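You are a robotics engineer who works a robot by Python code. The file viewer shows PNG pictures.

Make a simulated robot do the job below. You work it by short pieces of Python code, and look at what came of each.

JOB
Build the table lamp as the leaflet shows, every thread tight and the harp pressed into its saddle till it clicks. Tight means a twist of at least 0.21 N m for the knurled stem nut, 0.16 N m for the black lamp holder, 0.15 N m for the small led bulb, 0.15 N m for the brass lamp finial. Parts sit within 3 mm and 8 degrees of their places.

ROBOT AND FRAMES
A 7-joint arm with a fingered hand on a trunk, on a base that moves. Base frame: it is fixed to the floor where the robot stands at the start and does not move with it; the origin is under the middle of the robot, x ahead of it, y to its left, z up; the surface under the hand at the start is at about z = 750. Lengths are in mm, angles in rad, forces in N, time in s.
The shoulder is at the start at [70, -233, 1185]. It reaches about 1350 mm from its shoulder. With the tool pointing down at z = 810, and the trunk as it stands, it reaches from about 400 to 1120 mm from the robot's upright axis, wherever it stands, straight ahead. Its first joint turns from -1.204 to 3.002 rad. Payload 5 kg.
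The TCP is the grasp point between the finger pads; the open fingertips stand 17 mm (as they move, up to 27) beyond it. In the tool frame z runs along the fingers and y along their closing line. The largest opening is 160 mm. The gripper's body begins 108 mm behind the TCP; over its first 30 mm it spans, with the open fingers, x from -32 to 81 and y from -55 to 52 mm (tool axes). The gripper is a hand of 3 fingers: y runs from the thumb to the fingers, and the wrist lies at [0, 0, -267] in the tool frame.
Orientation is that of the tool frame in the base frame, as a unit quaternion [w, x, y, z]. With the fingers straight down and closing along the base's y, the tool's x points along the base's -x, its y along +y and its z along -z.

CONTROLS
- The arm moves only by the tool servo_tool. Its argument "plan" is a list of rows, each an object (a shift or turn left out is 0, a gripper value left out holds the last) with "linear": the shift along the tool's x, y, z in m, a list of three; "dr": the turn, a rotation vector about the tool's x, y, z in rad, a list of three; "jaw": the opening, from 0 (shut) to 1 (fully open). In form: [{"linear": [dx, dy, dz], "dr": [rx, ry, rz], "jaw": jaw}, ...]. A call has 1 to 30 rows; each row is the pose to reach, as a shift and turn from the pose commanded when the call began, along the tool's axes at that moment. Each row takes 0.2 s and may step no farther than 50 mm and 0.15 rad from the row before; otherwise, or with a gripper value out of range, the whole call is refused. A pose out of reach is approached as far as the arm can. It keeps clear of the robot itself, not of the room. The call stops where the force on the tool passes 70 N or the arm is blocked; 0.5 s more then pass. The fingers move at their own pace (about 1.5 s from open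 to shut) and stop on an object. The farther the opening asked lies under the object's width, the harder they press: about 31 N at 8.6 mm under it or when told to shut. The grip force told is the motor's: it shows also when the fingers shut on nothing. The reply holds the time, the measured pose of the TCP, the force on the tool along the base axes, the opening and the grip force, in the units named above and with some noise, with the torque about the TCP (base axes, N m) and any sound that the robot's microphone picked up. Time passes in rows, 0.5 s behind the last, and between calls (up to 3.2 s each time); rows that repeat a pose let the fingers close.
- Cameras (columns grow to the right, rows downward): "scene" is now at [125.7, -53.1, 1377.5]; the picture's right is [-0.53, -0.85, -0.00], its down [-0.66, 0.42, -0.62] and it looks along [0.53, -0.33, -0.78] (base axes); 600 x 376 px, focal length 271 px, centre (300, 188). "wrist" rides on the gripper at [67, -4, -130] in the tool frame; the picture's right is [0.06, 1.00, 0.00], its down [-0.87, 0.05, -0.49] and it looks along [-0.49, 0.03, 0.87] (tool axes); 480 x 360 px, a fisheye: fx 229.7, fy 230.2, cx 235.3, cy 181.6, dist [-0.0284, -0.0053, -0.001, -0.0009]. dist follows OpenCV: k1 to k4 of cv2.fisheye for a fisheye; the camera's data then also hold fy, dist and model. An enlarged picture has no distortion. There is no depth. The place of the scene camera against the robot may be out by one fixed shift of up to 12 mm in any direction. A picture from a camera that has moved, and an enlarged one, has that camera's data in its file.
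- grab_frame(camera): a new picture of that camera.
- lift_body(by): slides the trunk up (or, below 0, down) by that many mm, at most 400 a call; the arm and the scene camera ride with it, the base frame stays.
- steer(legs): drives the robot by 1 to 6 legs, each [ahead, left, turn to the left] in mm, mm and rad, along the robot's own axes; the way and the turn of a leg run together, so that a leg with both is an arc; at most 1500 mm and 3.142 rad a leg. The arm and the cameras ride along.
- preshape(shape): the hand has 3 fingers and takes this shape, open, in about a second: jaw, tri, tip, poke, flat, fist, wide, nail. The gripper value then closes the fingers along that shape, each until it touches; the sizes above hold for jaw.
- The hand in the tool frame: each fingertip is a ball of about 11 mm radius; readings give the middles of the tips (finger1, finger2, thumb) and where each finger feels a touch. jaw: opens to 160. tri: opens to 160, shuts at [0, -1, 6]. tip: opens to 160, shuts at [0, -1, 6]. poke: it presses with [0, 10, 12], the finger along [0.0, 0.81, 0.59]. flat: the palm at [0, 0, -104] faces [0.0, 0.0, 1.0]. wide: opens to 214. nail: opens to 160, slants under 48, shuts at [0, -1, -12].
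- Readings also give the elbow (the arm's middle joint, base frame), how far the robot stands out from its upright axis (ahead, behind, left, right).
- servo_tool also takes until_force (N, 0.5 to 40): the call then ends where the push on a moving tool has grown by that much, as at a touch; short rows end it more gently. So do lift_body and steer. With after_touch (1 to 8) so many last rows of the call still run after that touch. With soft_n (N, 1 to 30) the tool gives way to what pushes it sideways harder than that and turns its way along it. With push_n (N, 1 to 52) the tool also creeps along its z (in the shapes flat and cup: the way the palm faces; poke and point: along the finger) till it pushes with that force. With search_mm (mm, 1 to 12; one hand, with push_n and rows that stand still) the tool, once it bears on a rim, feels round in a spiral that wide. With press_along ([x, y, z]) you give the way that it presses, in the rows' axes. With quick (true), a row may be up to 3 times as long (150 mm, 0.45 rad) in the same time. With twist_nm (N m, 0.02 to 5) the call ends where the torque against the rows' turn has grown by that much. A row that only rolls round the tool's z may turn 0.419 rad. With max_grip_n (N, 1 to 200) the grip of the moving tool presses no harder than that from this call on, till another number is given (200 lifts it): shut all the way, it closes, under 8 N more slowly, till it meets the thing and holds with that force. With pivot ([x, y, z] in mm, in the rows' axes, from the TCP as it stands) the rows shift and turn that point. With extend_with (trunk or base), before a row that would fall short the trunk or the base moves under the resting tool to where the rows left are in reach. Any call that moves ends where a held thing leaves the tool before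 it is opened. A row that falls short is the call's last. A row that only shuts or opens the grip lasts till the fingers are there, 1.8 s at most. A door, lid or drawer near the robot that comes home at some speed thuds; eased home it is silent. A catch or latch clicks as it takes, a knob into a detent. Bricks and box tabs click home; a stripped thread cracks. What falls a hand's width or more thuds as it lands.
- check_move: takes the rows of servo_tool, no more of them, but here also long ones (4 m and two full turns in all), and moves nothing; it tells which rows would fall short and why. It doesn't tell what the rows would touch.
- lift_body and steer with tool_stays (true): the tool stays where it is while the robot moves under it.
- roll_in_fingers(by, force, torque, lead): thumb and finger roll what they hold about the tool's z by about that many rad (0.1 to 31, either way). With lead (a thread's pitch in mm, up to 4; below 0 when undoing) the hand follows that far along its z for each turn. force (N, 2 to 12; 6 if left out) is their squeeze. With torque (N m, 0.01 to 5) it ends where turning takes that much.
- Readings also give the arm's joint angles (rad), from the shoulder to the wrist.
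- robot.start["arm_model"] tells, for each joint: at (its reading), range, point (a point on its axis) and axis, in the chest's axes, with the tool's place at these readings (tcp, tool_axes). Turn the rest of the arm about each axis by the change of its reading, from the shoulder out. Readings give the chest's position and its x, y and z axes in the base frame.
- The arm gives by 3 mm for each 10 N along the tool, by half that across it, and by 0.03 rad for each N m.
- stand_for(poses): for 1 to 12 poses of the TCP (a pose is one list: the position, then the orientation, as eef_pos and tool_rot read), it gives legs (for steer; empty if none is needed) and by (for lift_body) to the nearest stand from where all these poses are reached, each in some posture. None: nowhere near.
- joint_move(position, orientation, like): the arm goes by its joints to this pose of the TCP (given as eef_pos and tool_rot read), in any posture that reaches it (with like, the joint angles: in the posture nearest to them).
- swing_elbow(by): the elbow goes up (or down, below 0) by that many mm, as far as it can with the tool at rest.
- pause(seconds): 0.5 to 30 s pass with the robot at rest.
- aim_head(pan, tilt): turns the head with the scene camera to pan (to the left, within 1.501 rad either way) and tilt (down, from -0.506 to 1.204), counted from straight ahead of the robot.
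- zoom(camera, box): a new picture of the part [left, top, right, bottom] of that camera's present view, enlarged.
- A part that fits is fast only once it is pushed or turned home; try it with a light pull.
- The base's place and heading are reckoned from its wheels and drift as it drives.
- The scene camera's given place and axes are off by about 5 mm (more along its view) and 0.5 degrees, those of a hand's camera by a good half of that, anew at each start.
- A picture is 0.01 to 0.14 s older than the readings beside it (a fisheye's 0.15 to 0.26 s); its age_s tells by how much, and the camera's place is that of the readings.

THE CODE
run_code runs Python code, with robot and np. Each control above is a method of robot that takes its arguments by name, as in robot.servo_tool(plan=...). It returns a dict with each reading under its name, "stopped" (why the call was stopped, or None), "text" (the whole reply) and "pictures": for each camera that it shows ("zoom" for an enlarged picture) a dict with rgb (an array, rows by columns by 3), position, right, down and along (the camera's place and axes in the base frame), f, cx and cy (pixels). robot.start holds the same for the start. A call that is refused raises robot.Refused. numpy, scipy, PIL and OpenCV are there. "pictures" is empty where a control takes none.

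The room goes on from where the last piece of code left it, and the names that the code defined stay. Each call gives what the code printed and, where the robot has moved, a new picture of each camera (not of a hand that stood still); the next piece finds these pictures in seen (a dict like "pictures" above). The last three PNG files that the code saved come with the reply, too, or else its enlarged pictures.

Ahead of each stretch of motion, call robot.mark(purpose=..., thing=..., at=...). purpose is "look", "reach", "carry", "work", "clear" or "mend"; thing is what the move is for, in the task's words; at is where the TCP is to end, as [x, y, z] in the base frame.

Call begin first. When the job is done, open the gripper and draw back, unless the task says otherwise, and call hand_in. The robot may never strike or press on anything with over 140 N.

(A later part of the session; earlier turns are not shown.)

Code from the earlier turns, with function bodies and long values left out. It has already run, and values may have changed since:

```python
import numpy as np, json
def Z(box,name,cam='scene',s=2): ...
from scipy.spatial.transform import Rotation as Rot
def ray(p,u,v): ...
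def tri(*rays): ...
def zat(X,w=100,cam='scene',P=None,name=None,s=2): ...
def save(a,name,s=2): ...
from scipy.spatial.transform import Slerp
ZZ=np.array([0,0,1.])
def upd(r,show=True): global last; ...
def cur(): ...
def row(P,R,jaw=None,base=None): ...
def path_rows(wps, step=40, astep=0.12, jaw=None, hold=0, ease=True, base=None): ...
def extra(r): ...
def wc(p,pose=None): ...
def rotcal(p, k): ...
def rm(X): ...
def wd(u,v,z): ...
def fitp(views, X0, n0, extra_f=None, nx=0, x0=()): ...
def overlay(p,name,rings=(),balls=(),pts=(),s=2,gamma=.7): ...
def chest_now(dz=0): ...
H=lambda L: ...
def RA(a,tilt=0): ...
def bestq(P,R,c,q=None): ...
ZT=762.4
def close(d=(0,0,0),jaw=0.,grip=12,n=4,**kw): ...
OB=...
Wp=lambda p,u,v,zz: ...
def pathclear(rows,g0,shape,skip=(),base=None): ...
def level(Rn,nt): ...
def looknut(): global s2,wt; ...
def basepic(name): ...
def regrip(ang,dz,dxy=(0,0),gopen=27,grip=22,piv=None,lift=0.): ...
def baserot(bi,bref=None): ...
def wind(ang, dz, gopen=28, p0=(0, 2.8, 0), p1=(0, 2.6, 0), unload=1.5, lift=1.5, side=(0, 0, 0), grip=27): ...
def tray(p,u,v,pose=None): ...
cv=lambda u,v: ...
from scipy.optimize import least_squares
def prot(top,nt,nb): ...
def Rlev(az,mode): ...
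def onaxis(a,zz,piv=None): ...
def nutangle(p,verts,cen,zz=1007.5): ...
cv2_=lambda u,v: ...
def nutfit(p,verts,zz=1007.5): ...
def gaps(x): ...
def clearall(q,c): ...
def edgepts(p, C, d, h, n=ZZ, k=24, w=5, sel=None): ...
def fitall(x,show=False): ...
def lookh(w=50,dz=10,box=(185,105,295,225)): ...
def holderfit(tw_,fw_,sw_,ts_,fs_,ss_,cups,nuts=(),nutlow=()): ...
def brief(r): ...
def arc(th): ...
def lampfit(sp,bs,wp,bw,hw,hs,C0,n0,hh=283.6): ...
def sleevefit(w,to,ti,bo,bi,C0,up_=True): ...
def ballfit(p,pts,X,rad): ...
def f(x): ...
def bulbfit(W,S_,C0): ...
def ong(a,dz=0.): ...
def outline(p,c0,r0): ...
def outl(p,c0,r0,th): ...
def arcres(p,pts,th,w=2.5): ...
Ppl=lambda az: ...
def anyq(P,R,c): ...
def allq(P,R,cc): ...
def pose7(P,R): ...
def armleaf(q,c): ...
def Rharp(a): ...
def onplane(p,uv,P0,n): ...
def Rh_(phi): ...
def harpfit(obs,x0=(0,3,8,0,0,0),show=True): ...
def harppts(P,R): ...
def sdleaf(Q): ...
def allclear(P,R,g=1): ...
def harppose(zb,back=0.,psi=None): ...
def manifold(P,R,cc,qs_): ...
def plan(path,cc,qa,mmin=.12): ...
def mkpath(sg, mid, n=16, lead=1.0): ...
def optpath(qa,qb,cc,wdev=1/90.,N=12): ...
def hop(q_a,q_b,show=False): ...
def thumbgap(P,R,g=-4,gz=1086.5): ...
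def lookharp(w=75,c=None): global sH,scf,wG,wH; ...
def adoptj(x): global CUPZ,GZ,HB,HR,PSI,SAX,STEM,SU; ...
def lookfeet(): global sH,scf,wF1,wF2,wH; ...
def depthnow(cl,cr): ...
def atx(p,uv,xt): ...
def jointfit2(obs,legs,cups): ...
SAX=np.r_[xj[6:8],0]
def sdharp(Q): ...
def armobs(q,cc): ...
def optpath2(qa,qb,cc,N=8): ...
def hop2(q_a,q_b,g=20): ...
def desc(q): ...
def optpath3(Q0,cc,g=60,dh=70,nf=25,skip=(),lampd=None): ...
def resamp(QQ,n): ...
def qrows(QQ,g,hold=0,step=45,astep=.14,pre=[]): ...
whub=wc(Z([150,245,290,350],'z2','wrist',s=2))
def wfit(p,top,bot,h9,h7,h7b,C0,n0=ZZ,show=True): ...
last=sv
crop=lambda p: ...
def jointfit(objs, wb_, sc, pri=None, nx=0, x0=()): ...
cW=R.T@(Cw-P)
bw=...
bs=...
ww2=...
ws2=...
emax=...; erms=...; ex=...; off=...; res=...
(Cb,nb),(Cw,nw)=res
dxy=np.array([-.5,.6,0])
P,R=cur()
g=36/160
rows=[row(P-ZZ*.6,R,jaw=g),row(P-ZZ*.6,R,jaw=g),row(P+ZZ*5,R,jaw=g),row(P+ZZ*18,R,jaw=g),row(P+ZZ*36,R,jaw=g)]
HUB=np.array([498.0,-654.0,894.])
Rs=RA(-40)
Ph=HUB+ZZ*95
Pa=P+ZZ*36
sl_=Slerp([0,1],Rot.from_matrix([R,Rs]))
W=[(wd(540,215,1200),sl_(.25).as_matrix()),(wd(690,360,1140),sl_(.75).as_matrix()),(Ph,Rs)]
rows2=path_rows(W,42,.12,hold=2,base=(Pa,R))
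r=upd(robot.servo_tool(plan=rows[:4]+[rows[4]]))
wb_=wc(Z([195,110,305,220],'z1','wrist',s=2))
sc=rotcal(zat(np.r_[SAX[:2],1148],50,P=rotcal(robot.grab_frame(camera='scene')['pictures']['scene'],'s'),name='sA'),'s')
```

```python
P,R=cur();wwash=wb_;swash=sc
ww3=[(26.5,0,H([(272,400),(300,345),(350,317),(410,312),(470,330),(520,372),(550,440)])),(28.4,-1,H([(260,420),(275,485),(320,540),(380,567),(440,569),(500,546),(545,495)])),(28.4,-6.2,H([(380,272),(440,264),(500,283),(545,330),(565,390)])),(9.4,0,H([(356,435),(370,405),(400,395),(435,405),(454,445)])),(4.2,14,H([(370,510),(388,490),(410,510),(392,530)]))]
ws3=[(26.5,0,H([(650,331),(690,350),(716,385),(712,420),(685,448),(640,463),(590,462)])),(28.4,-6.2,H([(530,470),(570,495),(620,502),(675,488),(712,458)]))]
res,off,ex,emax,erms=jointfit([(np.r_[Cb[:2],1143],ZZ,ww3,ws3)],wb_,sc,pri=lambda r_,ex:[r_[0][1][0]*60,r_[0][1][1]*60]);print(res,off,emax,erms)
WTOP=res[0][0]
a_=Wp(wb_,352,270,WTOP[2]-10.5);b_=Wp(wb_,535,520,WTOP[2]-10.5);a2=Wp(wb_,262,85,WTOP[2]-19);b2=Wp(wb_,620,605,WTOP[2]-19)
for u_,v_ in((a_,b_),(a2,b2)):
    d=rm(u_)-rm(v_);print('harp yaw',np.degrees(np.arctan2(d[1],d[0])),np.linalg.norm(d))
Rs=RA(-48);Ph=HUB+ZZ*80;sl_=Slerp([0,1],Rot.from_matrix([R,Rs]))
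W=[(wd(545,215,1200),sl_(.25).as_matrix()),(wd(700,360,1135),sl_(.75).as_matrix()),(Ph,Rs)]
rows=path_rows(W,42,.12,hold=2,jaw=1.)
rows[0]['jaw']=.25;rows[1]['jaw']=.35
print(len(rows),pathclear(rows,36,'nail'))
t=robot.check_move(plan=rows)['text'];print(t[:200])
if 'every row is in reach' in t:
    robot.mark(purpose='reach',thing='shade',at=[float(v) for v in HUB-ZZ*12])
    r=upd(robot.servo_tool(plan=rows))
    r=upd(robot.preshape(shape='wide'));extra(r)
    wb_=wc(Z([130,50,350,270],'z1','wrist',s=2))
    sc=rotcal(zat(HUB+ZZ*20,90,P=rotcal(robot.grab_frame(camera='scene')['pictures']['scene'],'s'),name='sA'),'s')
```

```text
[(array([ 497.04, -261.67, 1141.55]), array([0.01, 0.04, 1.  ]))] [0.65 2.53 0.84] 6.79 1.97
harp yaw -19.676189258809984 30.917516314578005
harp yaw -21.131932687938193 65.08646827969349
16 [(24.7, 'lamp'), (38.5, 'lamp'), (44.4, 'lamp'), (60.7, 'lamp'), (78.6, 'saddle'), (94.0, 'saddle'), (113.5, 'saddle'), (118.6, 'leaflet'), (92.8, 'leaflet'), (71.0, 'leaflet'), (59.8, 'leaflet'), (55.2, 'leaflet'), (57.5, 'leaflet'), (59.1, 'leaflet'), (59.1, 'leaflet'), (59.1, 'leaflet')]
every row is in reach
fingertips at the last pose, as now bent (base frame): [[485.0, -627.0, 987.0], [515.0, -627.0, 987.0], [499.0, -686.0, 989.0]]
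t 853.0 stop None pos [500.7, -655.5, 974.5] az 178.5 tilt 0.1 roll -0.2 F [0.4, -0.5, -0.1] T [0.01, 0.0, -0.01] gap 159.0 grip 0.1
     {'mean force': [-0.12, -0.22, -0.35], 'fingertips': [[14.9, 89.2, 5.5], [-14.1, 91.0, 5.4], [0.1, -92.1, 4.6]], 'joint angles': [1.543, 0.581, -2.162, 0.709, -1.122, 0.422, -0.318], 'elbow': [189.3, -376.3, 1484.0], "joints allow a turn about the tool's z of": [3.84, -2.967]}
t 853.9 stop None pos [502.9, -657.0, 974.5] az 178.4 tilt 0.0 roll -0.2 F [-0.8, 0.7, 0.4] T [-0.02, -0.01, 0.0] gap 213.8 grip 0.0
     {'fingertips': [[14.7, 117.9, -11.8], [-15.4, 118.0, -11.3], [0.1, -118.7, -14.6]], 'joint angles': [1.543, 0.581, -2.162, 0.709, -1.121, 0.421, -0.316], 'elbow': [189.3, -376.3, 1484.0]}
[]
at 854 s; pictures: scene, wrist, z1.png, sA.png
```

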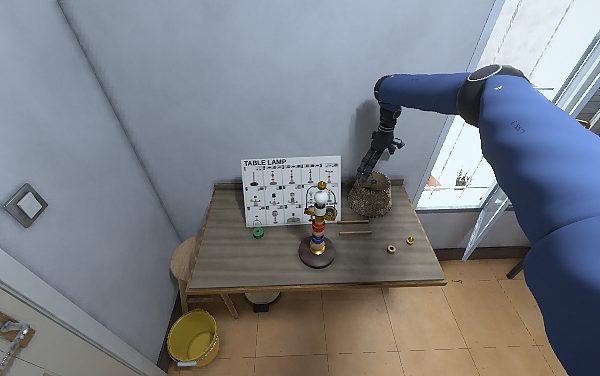

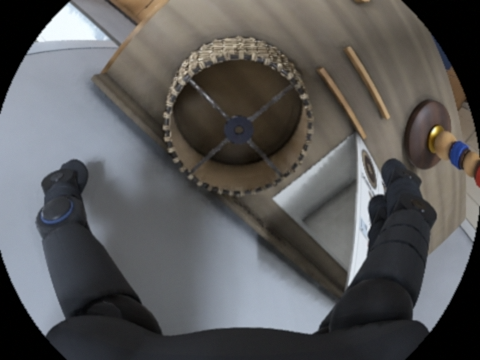

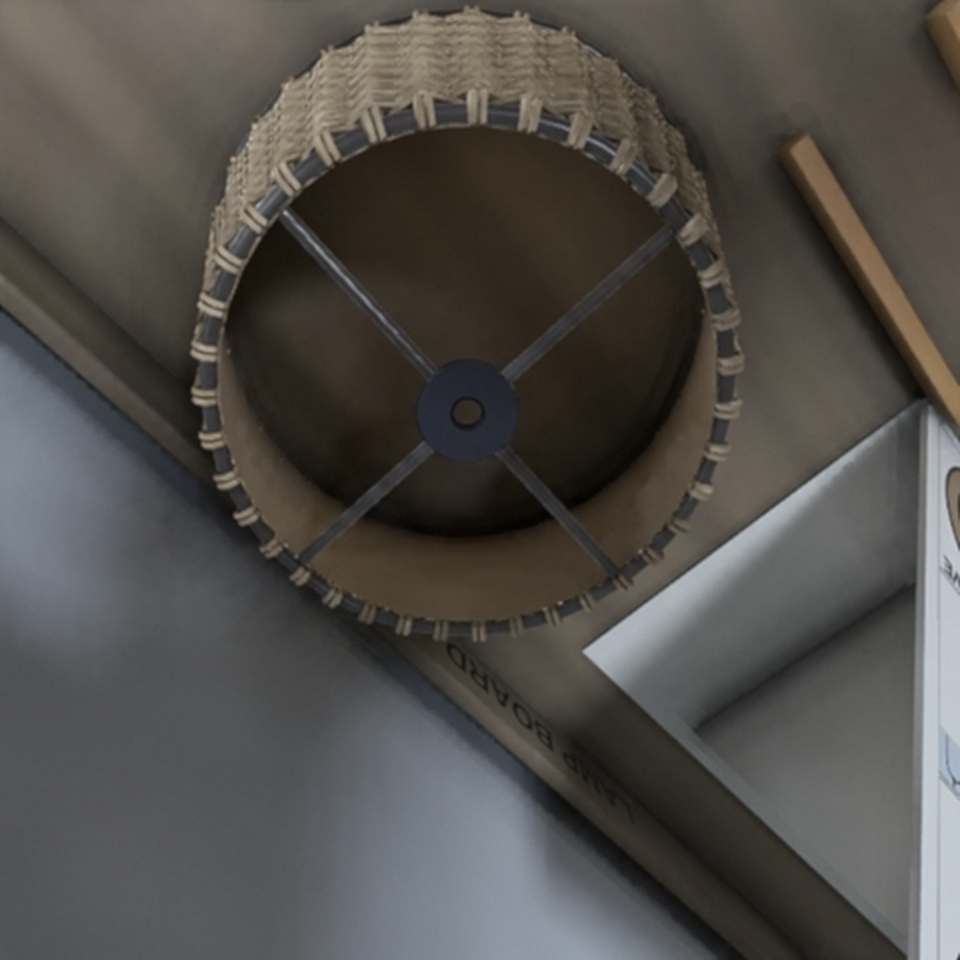

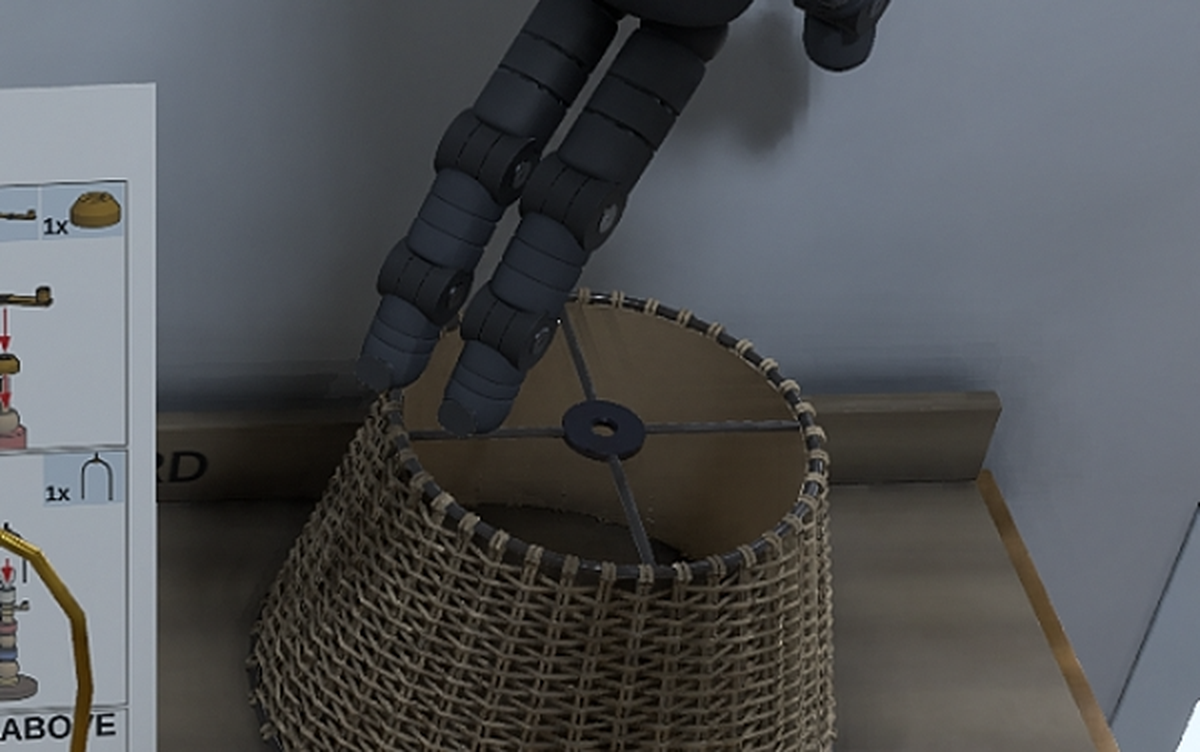

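```python
P,R=cur();wsh=wb_
rw=ray(wb_,467/2-.25,411/2-.25);r2=ray(whub,468/2-.25,443/2-.25);r3=ray(sc,604/2-.25,428/2-.25)
print(tri(rw,r2),tri(rw,r3),tri(rw,r2,r3))
for zt in(892,895):
    h_=Wp(wb_,467,411,zt);print(zt,h_,R.T@(h_-P),'hub d',np.linalg.norm(Wp(wb_,416,411,zt)-Wp(wb_,519,411,zt)))
    ring=np.array([Wp(wb_,u,v,zt-2) for u,v in[(207,375),(212,280),(275,203),(350,143),(450,113),(555,124),(640,177),(700,252),(727,340),(722,430),(693,508),(637,568),(565,612),(460,630),(385,618),(315,586),(255,530),(215,460)]])
    rr=least_squares(lambda x:np.linalg.norm(ring[:,:2]-x[:2],axis=1)-x[2],[500,-655,70]);print('ring',rr.x,np.abs(rr.fun).max())
    E=[rm(Wp(wb_,u,v,zt-2)) for u,v in[(288,213),(615,572),(675,230),(304,560)]]
    print(np.degrees(np.arctan2(*(E[0]-E[1])[1::-1])),np.degrees(np.arctan2(*(E[2]-E[3])[1::-1])))
    bot=np.array([Wp(wb_,u,v,ZT+2) for u,v in[(470,8),(385,25),(560,28),(315,62),(625,68),(255,125),(690,150)]]);print(np.linalg.norm(bot[:,:2]-rr.x[:2],axis=1))
```

```text
(array([ 496.02, -654.63,  894.56]), [0.37192692694984253, 0.37192692694966867]) (array([ 494.43, -654.49,  893.71]), [1.6582626845367656, 1.6582626845367494]) (array([ 494.56, -654.68,  894.5 ]), [1.3496286698707662, 1.0697245201524248, 2.0979411868637188])
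892 [ 496.65 -654.22  892.  ] [ 6.33  2.94 82.49] hub d 28.349651509128005
ring [ 498.1  -654.48   72.01] 2.1035915701926626
-2.217320364250365 -91.94035295199669
[107.06 105.93 106.86 105.89 106.78 105.78 106.62]
895 [ 495.76 -654.29  895.  ] [ 7.22  2.83 79.49] hub d 27.949852072338576
ring [ 497.19 -654.55   71.01] 2.0742020574703304
-2.2173203642502703 -91.9403529519967
[106.16 105.05 106.02 105.09 106.04 105.14 106.12]
at 854 s; pictures: none, as the robot has not moved
```

```python
HUB=np.array([496.4,-654.4,894.]);Rs=RA(-48);Pg=np.r_[HUB[:2],884.]-Rs@np.array([0,0.,0])
rows=path_rows([(Pg+ZZ*35,Rs),(Pg,Rs)],22,.12,jaw=182/214,hold=2);print(len(rows))
t=robot.check_move(plan=rows)['text'];print(t[:200])
r=upd(robot.servo_tool(plan=rows,max_grip_n=10));extra(r)
wb_=wc(Z([90,30,390,330],'z1','wrist',s=2))
sc=rotcal(zat(HUB+ZZ*10,80,P=rotcal(robot.grab_frame(camera='scene')['pictures']['scene'],'s'),name='sA'),'s')
```

```text
8
every row is in reach
fingertips at the last pose, as now bent (base frame): [[481.0, -535.0, 897.0], [511.0, -536.0, 897.0], [490.0, -772.0, 900.0]]
t 856.3 stop None pos [491.4, -652.7, 886.7] az 178.6 tilt -0.1 roll -0.0 F [0.2, -1.1, -0.5] T [0.02, 0.02, 0.0] gap 180.2 grip 0.1
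     {'mean force': [0.13, 0.17, 0.3], 'fingertips': [[14.6, 101.8, 0.3], [-14.3, 100.9, 0.1], [0.1, -103.1, -1.8]], 'joint angles': [1.412, 0.531, -2.159, 0.579, -1.044, 0.449, -0.337], 'elbow': [208.0, -356.6, 1420.6], "joints allow a turn about the tool's z of": [3.665, -2.967]}
['mean force: [0.13, 0.17, 0.3]', "joints allow a turn about the tool's z of: [3.665, -2.967]"]
at 856 s; pictures: scene, wrist, z1.png, sA.png
```

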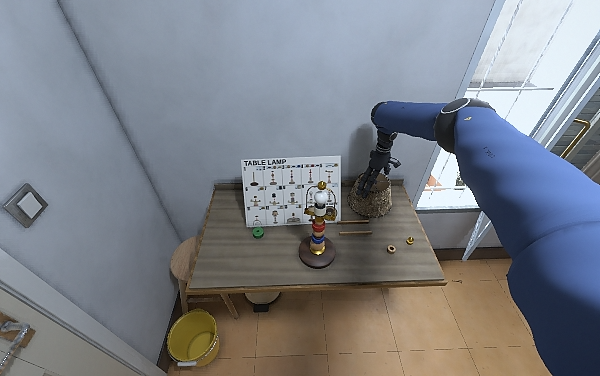

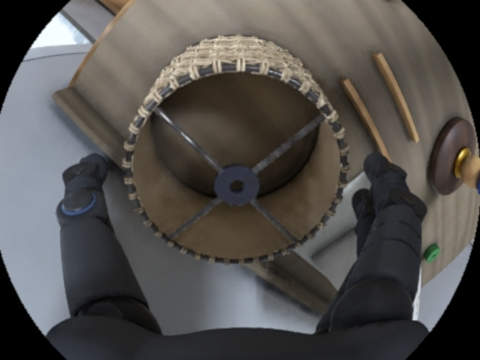

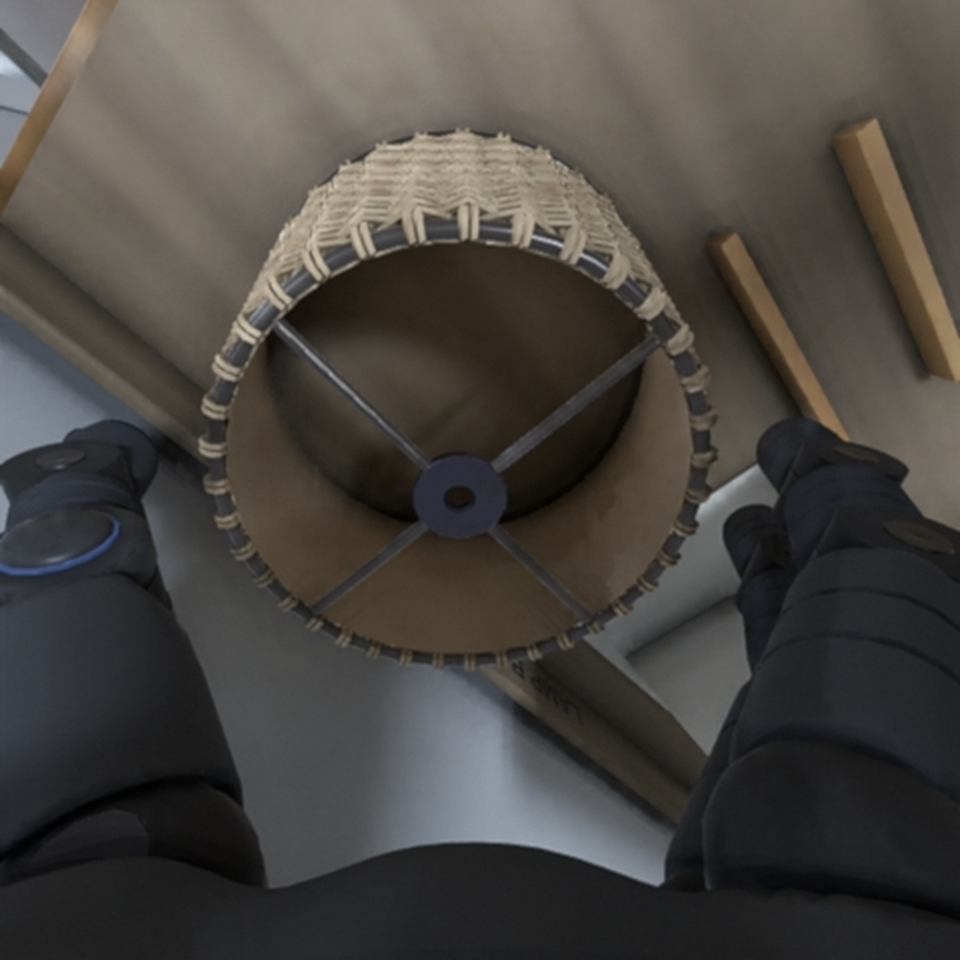

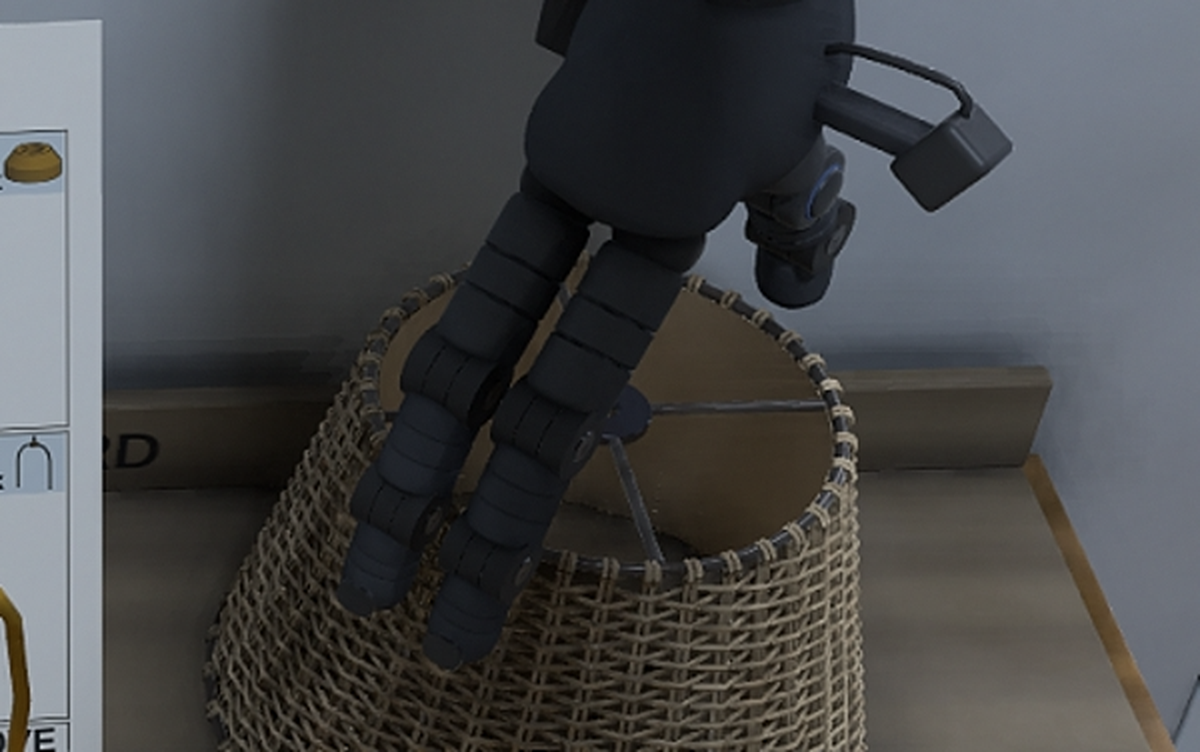

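```python
P,R=cur()
def shadefit(p,hub,ring,C0,dr=142.6,n0=ZZ):
    rings=[(28.1,0,H(hub)),(dr,-2,H(ring))]
    C,n,xx,e=fitp([(p,rings)],C0,n0);P,R=cur();print('hub top',C,'in tool',R.T@(C-P),'n',n,'n tool',R.T@n,'err',e);return C,n
print(R.T@(Wp(wb_,460,496,894)-P))
Cs,ns=shadefit(wb_,[(413,497),(425,469),(460,455),(495,469),(507,497),(494,525),(460,538),(426,525)],[(214,425),(220,390),(262,312),(338,257),(440,229),(495,231),(595,266),(665,320),(700,400),(701,478),(677,540),(635,592),(580,630),(490,659),(420,660),(358,647),(300,615),(252,566),(222,505)],HUB)
print(last['chest position'],last['robot x, y, heading'])
```

```text
[-2.77  1.01 -7.31]
hub top [ 494.43 -651.72  896.43] in tool [-2.99  1.05 -9.74] n [-0.    0.02  1.  ] n tool [ 0.01  0.02 -1.  ] err 1.81
[6.8, 348.9, 1519.9] [5.8, 361.0, -0.577]
at 856 s; pictures: none, as the robot has not moved
```

```python
r=close((-2.5,0,1.5),jaw=0.,grip=10,n=5);extra(r)
wb_=wc(Z([90,30,390,330],'z1','wrist',s=2))
```

```text
t 857.8 stop None pos [495.2, -653.5, 883.3] az 178.6 tilt -0.1 roll -0.0 F [-0.3, -1.2, -0.4] T [0.0, 0.0, 0.01] gap 149.6 grip 3.6
     {'mean force': [0.24, -0.19, -0.22], 'fingertips': [[15.8, 85.3, 5.7], [-15.1, 85.4, 6.0], [-0.7, -87.8, 5.1]], 'touch': [None, [-13.2, 76.0, 8.0], [0.6, -77.8, 6.8]], 'joint angles': [1.407, 0.518, -2.162, 0.557, -1.044, 0.461, -0.34], 'elbow': [212.3, -349.3, 1414.1], "joints allow a turn about the tool's z of": [3.665, -2.967]}
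['mean force: [0.24, -0.19, -0.22]', 'touch: [-, [-13.2, 76.0, 8.0], [0.6, -77.8, 6.8]]', "joints allow a turn about the tool's z of: [3.665, -2.967]"]
at 858 s; pictures: scene, wrist, z1.png
```

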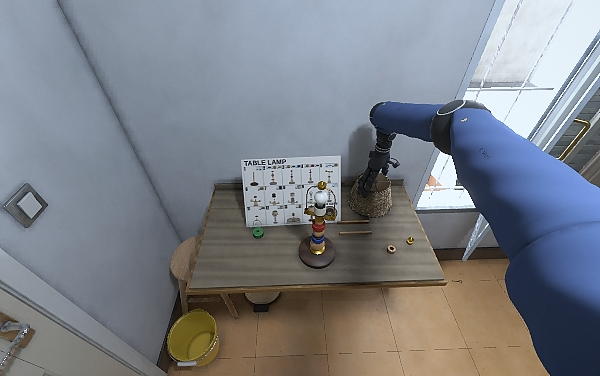

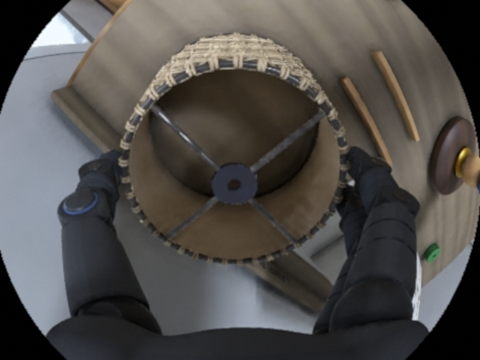

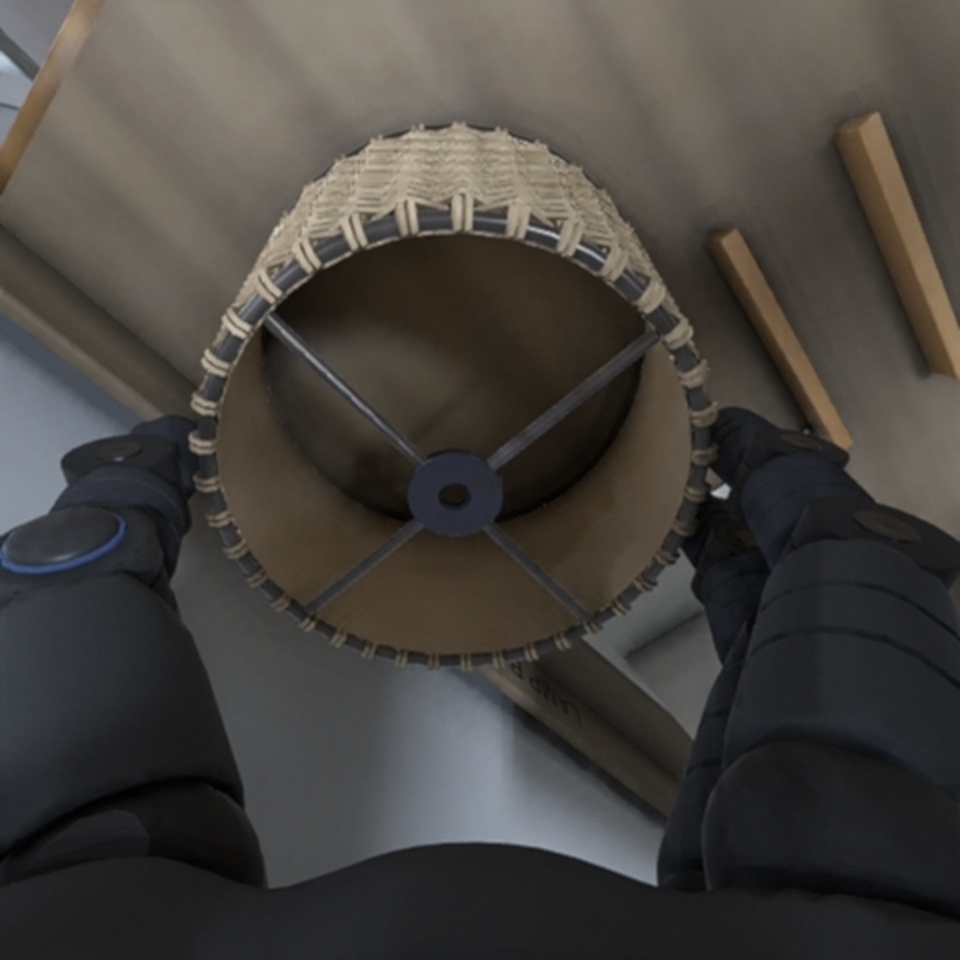

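```python
OB.pop('shade',None)
robot.mark(purpose='carry',thing='shade',at=[497.0,-261.0,1136.0])
rows=[dict(linear=[0,0,-d/1000],dr=[0,0,0],jaw=0.) for d in(0,0,0,4,11,19,25,25,25)]
r=upd(robot.servo_tool(plan=rows,max_grip_n=10));extra(r)
wb_=wc(Z([90,30,390,330],'z1','wrist',s=2))
```

```text
t 859.8 stop None pos [494.4, -653.1, 909.0] az 178.6 tilt -0.1 roll -0.0 F [-0.5, -0.4, -1.8] T [-0.02, -0.03, 0.0] gap 148.6 grip 10.4
     {'mean force': [-0.25, 0.16, -1.79], 'fingertips': [[14.8, 83.1, 5.8], [-15.4, 84.0, 6.8], [-0.5, -86.7, 5.3]], 'touch': [[13.2, 74.8, 7.6], [-13.1, 75.1, 9.0], [1.1, -78.4, 8.1]], 'joint angles': [1.447, 0.55, -2.149, 0.625, -1.068, 0.429, -0.333], 'elbow': [203.1, -364.6, 1438.8], "joints allow a turn about the tool's z of": [4.014, -2.967]}
['mean force: [-0.25, 0.16, -1.79]', 'touch: [[13.2, 74.8, 7.6], [-13.1, 75.1, 9.0], [1.1, -78.4, 8.1]]', "joints allow a turn about the tool's z of: [4.014, -2.967]"]
at 860 s; pictures: scene, wrist, z1.png
```

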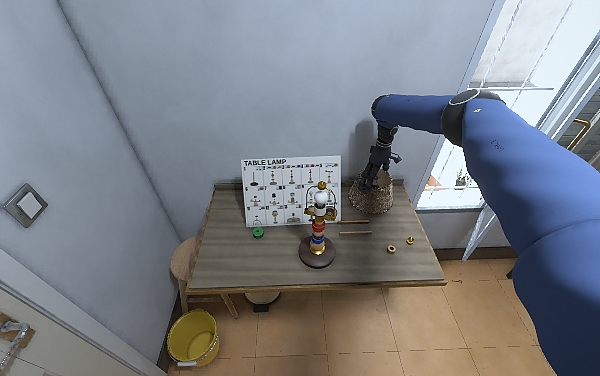

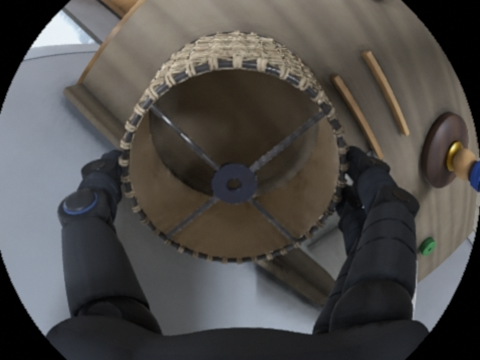

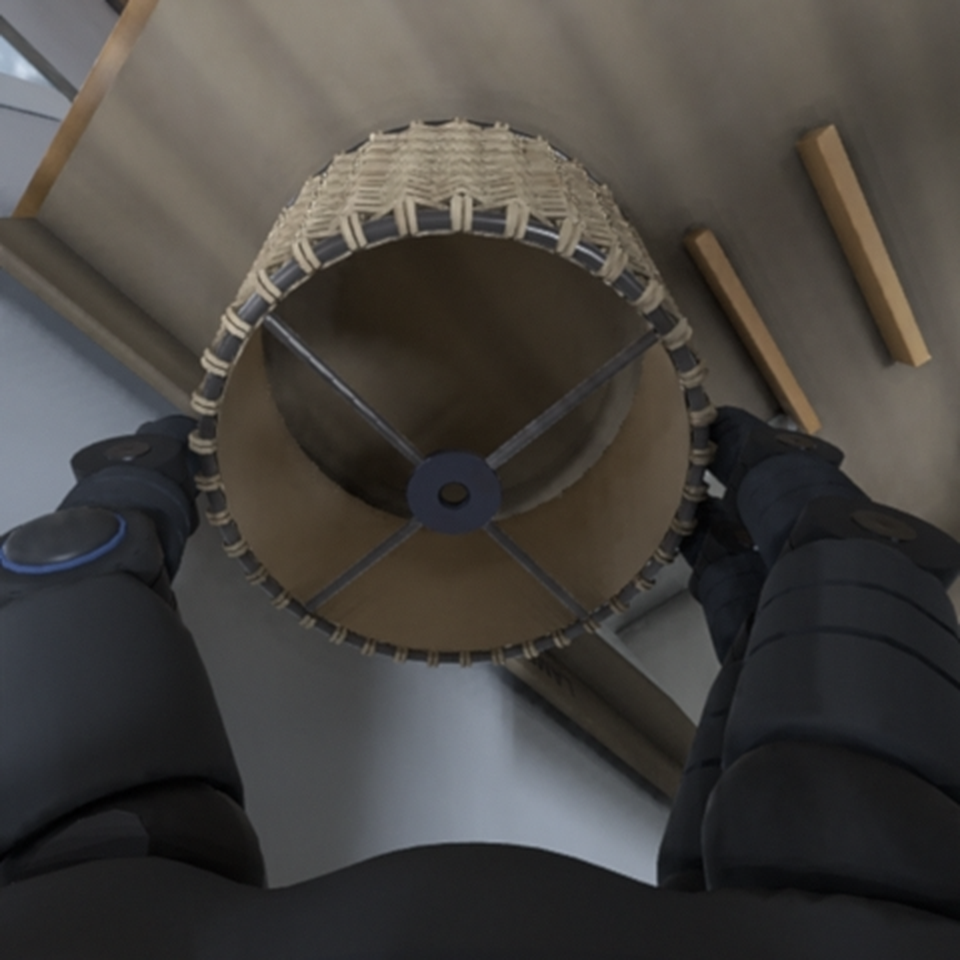

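```python
P,R=cur()
Cs,ns=shadefit(wb_,[(407,493),(419,465),(454,451),(489,465),(501,493),(488,520),(454,533),(420,521)],[(205,420),(211,385),(255,305),(330,250),(435,222),(490,223),(592,260),(663,316),(697,395),(699,475),(674,537),(632,590),(575,628),(487,655),(417,656),(352,642),(295,610),(245,562),(213,502)],P+ZZ*10)
cS=R.T@(Cs-P);nS=R.T@ns
E=[rm(onplane(wb_,uv,Cs-ns*2,ns)) for uv in[(270,318),(585,615),(655,336),(308,610)]]
y1=np.degrees(np.arctan2(*(E[0]-E[1])[1::-1]));y2=np.degrees(np.arctan2(*(E[2]-E[3])[1::-1]))+90;print(y1,y2)
TIP=np.array([496.6,-260.8,1156.])
th=np.linspace(0,2*np.pi,48,endpoint=False)
SM=np.vstack([np.c_[np.cos(th)*r_,np.sin(th)*r_,np.full(48,z_)] for r_,z_ in[(107,123),(99,90),(91,57),(83,24),(75,-10)]])
def shadeclear(rows,base=None):
    P0,R0=base or cur();out=[]
    for rw in rows:
        Q=rm(P0+R0@np.array(rw['linear'])*1000+SM@(R0@Rot.from_rotvec(rw['dr']).as_matrix()).T)
        out.append(min((round(float(f(Q).min())),k) for k,f in OB.items() if k not in('board',)))
    return out
Rl=level(RA(-48+(-21-(y1+y2)/2)),nS);Ph=TIP+ZZ*35-Rl@cS;sl_=Slerp([0,1],Rot.from_matrix([R,Rl]))
W=[(wd(752,415,1030),sl_(.15).as_matrix()),(wd(700,320,1230),sl_(.5).as_matrix()),(wd(610,235,1305),sl_(.8).as_matrix()),(wd(505,183,1302),Rl),(Ph+ZZ*70,Rl),(Ph,Rl)]
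rows=path_rows(W,36,.1,hold=2);print(len(rows),shadeclear(rows))
t=robot.check_move(plan=rows)['text'];print(t[:600])
cc=chest_now()
for p_,r_ in W:print(np.round(bestq(p_,r_,cc)[0],2),end=' ')
```

```text
hub top [ 496.   -653.89  919.26] in tool [ -1.59  -0.75 -10.27] n [0.01 0.02 1.  ] n tool [-0.01  0.02 -1.  ] err 1.74
-2.0044274989278867 -1.9234533062299874
25 [(23, 'back'), (45, 'back'), (47, 'leaflet'), (42, 'leaflet'), (37, 'leaflet'), (33, 'leaflet'), (28, 'leaflet'), (25, 'leaflet'), (37, 'leaflet'), (61, 'leaflet'), (85, 'leaflet'), (97, 'saddle'), (75, 'saddle'), (60, 'saddle'), (41, 'lamp'), (26, 'lamp'), (41, 'lamp'), (58, 'saddle'), (62, 'saddle'), (56, 'saddle'), (47, 'saddle'), (40, 'saddle'), (39, 'saddle'), (39, 'saddle'), (39, 'saddle')]
every row is in reach
fingertips at the last pose, as now bent (base frame): [[513.0, -177.0, 1176.0], [541.0, -187.0, 1176.0], [466.0, -341.0, 1175.0]]
0.34 0.22 0.21 0.25 0.31 0.31
at 860 s; pictures: scene, wrist
```

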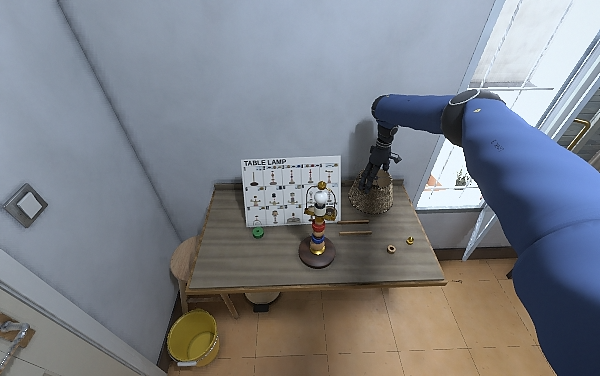

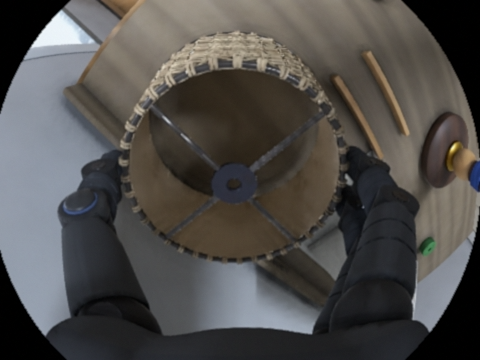

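```python
W=[(wd(760,410,1030),sl_(.15).as_matrix()),(wd(725,310,1230),sl_(.5).as_matrix()),(wd(625,232,1315),sl_(.8).as_matrix()),(wd(505,183,1310),Rl),(Ph+ZZ*70,Rl),(Ph,Rl)]
rows=path_rows(W,35,.1,hold=2);print(len(rows),shadeclear(rows))
t=robot.check_move(plan=rows)['text'];print(t[:200])
def looks(dz=1165,w=70,box=(170,100,300,230)):
    global wb_,sc
    wb_=wc(Z(list(box),'z1','wrist',s=2))
    sc=rotcal(zat(np.r_[SAX[:2],dz],w,P=rotcal(robot.grab_frame(camera='scene')['pictures']['scene'],'s'),name='sA'),'s')
    save(np.clip((wb_['rgb']/255.)**.6*280,0,255),'z1',2);save(np.clip((sc['rgb']/255.)**.6*290,0,255),'sA',2)
if 'every row is in reach' in t:
    r=upd(robot.servo_tool(plan=rows));extra(r);looks()
```

```text
26 [(23, 'back'), (46, 'back'), (52, 'leaflet'), (50, 'leaflet'), (48, 'leaflet'), (46, 'leaflet'), (45, 'leaflet'), (46, 'leaflet'), (53, 'leaflet'), (71, 'leaflet'), (92, 'leaflet'), (112, 'saddle'), (93, 'saddle'), (78, 'saddle'), (67, 'lamp'), (43, 'lamp'), (36, 'lamp'), (53, 'lamp'), (68, 'saddle'), (64, 'saddle'), (55, 'saddle'), (47, 'saddle'), (40, 'saddle'), (39, 'saddle'), (39, 'saddle'), (39, 'saddle')]
every row is in reach
fingertips at the last pose, as now bent (base frame): [[513.0, -177.0, 1176.0], [541.0, -187.0, 1176.0], [466.0, -341.0, 1175.0]]
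t 865.9 stop None pos [496.6, -260.8, 1181.1] az 159.1 tilt 0.4 roll 1.0 F [-0.6, -0.5, -1.3] T [0.01, 0.0, 0.01] gap 148.7 grip 9.9
     {'mean force': [-0.19, 0.09, -1.86], 'fingertips': [[14.8, 83.5, 7.0], [-14.9, 82.8, 6.7], [-0.5, -86.7, 5.3]], 'touch': [[13.8, 75.1, 8.7], [-12.8, 75.1, 8.7], [0.5, -78.4, 7.9]], 'joint angles': [2.005, 0.691, -2.154, 1.873, -1.176, 0.232, 0.918], 'elbow': [106.1, -379.6, 1690.1], "joints allow a turn about the tool's z of": [2.094, -4.014]}
['mean force: [-0.19, 0.09, -1.86]', 'touch: [[13.8, 75.1, 8.7], [-12.8, 75.1, 8.7], [0.5, -78.4, 7.9]]', "joints allow a turn about the tool's z of: [2.094, -4.014]"]
at 866 s; pictures: scene, wrist, z1.png, sA.png
```

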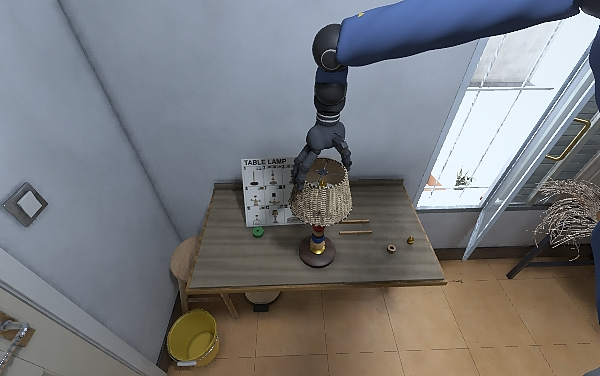

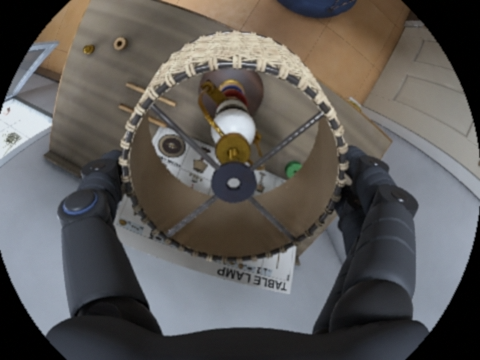

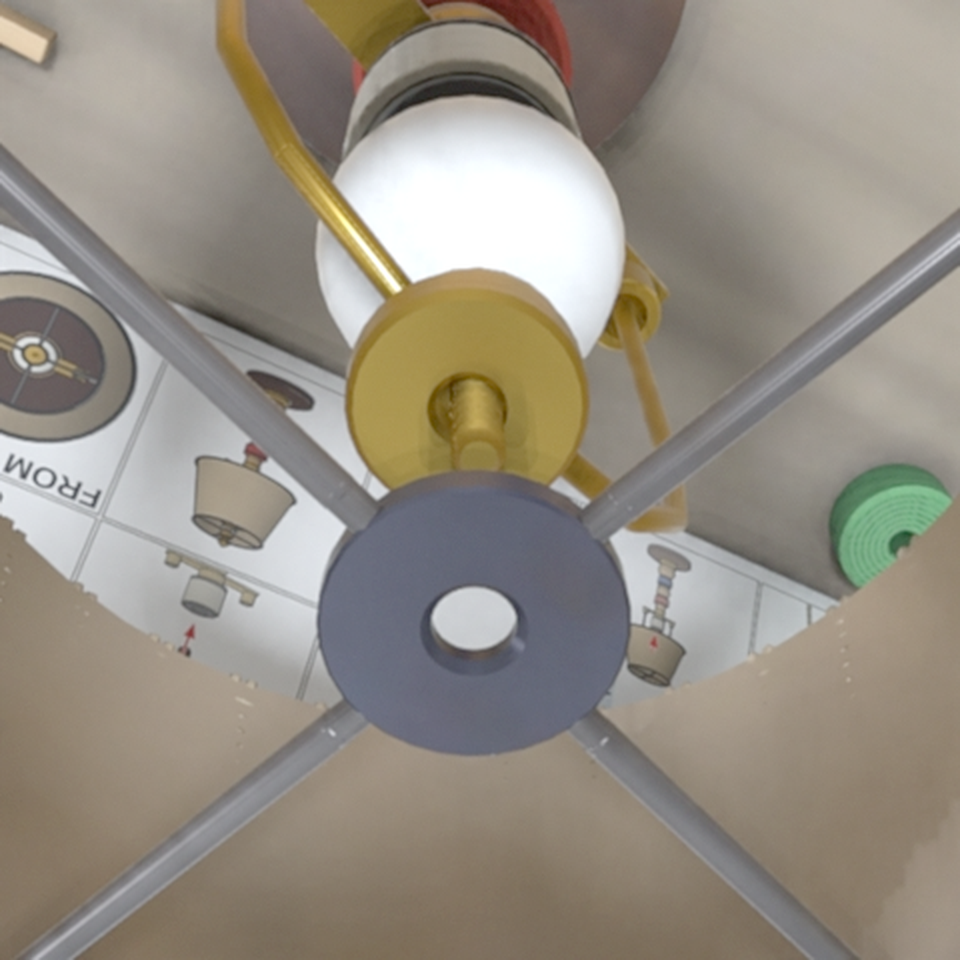

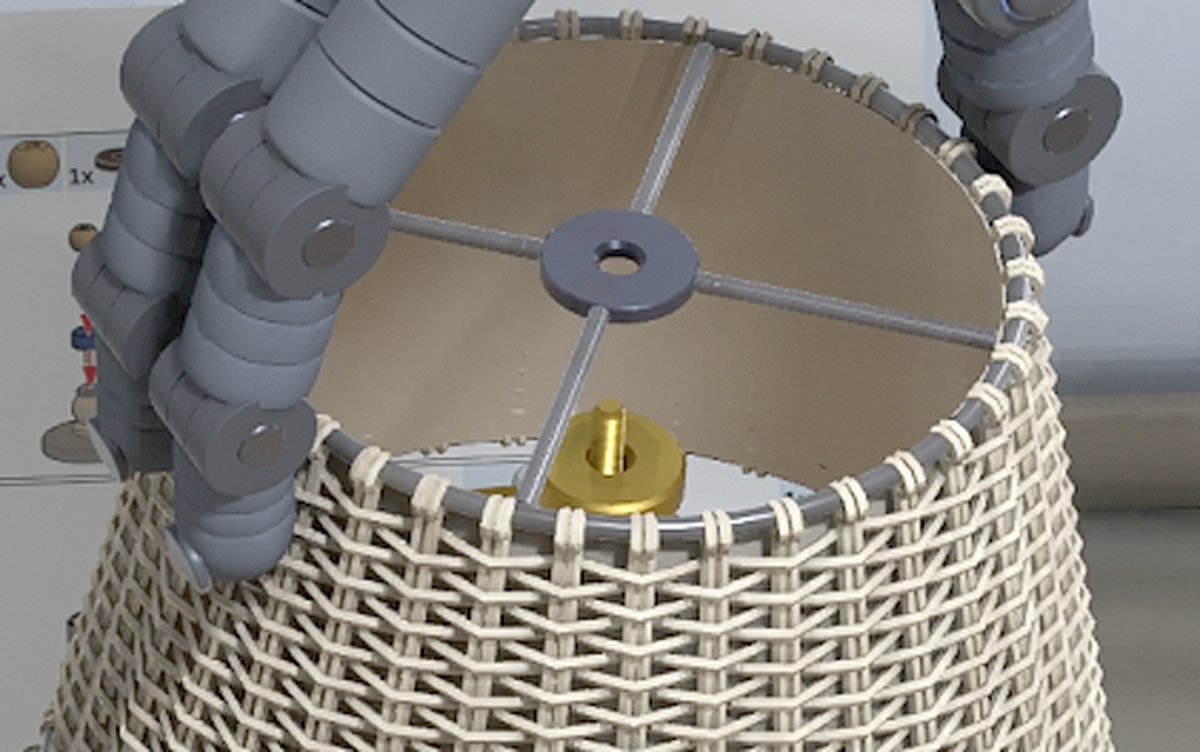

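```python
P,R=cur()
hw=[(lambda x:x[0],0,H([(318,620),(335,685),(390,735),(474,755),(560,733),(612,683),(630,620),(615,560),(332,562),(474,488)])),(lambda x:x[0],lambda x:-x[1],H([(400,488),(440,474),(480,471),(520,475),(555,490)])),(9.4,0,H([(420,630),(435,662),(474,675),(512,662),(527,630)])),(7.4,lambda x:-x[1]+.8,H([(431,620),(445,643),(474,651),(503,643),(518,620)]))]
hs=[(lambda x:x[0],0,H([(541,260),(560,226),(620,209),(675,224),(698,258),(680,293),(625,310),(565,295)])),(lambda x:x[0],lambda x:-x[1],H([(560,301),(625,322),(675,308)])),(9.4,0,H([(593,258),(603,244),(620,240),(637,244),(646,258),(637,271),(620,275),(603,271)]))]
ww3=[(28.4,-1,H([(346,405),(355,448),(375,478),(562,475),(582,440),(588,400)])),(26.5,0,H([(355,390),(385,325),(425,303),(468,296),(510,303),(550,328),(580,385)])),(28.4,-6.2,H([(410,283),(468,268),(525,283)])),(9.4,0,H([(428,407),(440,381),(468,372),(496,382),(508,408)]))]
ws3=[(26.5,0,H([(630,412),(665,430),(680,456),(668,485),(635,502),(605,505),(570,497),(545,478)])),(9.4,0,H([(586,457),(595,472),(612,475),(630,470),(637,457)]))]
res,off,ex,emax,erms=jointfit([(P+R@cS,ZZ,hw,hs),(WTOP,ZZ,ww3,ws3)],wb_,sc,pri=lambda r_,ex:[r_[1][1][0]*60,r_[1][1][1]*60,(ex[0]-28.1)*3,((R.T@(r_[0][0]-P))[2]+10.)*.5],nx=2,x0=[28.1,4.5])
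(Ch,nh),(Cw,nw)=res;print(off,ex,emax,erms,'\nhub',Ch,nh,R.T@(Ch-P),'washer',Cw,nw)
s2=dict(sc,position=np.array(sc['position'])+off)
TIPm,e=tri(ray(wb_,479/2-.25,459/2-.25),ray(s2,609/2-.25,408/2-.25));print('tip',TIPm,e)
HT,e=tri(ray(wb_,474/2-.25,628/2-.25),ray(s2,620/2-.25,258/2-.25));print('hub centre',HT,e,'diff',TIPm-HT)
wfull=wc(Z([90,30,390,330],'z2','wrist',s=2))
E=[rm(onplane(wb_,uv,Ch-nh*2,nh)) for uv in[(0,172),(830,955),(958,238),(45,955)]]
print('spokes',np.degrees(np.arctan2(*(E[0]-E[1])[1::-1])),np.degrees(np.arctan2(*(E[2]-E[3])[1::-1]))+90)
for (a1,b1,dz_) in(((397,285),(575,466),-10.7),((287,152),(640,522),-19)):
    d=rm(Wp(wb_,*a1,Cw[2]+dz_))-rm(Wp(wb_,*b1,Cw[2]+dz_));print('harp',np.degrees(np.arctan2(d[1],d[0])),np.linalg.norm(d))
```

```text
[0.29 1.35 2.11] [27.78  2.9 ] 1.72 0.69 
hub [ 496.54 -262.03 1191.57] [0.01 0.01 1.  ] [ -0.45  -0.99 -10.48] washer [ 495.26 -261.71 1144.72] [ 0.01 -0.01  1.  ]
tip [ 495.9  -260.9  1157.26] [0.26060064742373634, 0.26060064742368183]
hub centre [ 496.49 -262.05 1191.57] [0.03295028971983713, 0.03295028971990318] diff [ -0.59   1.15 -34.31]
spokes -21.73132295960704 -21.805331087939507
harp -21.011161375611447 31.635236880995915
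harp -21.720567738327283 65.37514303641365
at 866 s; pictures: z2.png
```

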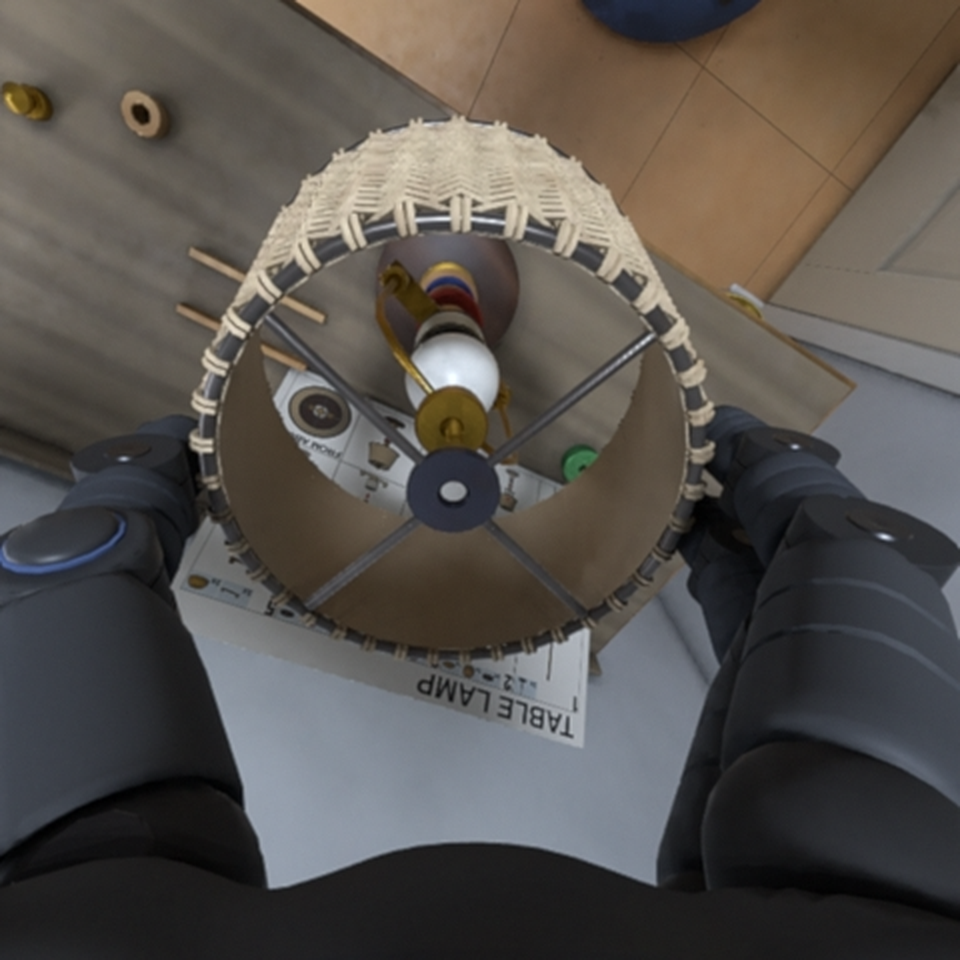

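```python
P,R=cur()
rows=path_rows([(P+np.array([-.6,1.15,-28.5]),R)],10,.05,hold=2)
r=upd(robot.servo_tool(plan=rows));extra(r);looks(1160,40,(195,135,275,215))
```

```text
t 867.4 stop None pos [496.9, -259.8, 1151.7] az 159.3 tilt 0.4 roll 1.0 F [-0.8, 0.4, -1.6] T [0.0, 0.01, 0.01] gap 148.7 grip 10.4
     {'mean force': [-0.1, 0.27, -2.48], 'fingertips': [[14.8, 83.5, 7.0], [-14.9, 82.8, 6.7], [-0.5, -86.7, 5.3]], 'touch': [[14.3, 75.5, 9.7], [-13.3, 74.9, 8.9], [1.2, -77.6, 8.1]], 'joint angles': [1.97, 0.684, -2.171, 1.866, -1.145, 0.199, 0.92], 'elbow': [112.7, -385.9, 1676.5], "joints allow a turn about the tool's z of": [2.094, -4.014]}
['mean force: [-0.1, 0.27, -2.48]', 'touch: [[14.3, 75.5, 9.7], [-13.3, 74.9, 8.9], [1.2, -77.6, 8.1]]', "joints allow a turn about the tool's z of: [2.094, -4.014]"]
at 867 s; pictures: scene, wrist, z1.png, sA.png
```

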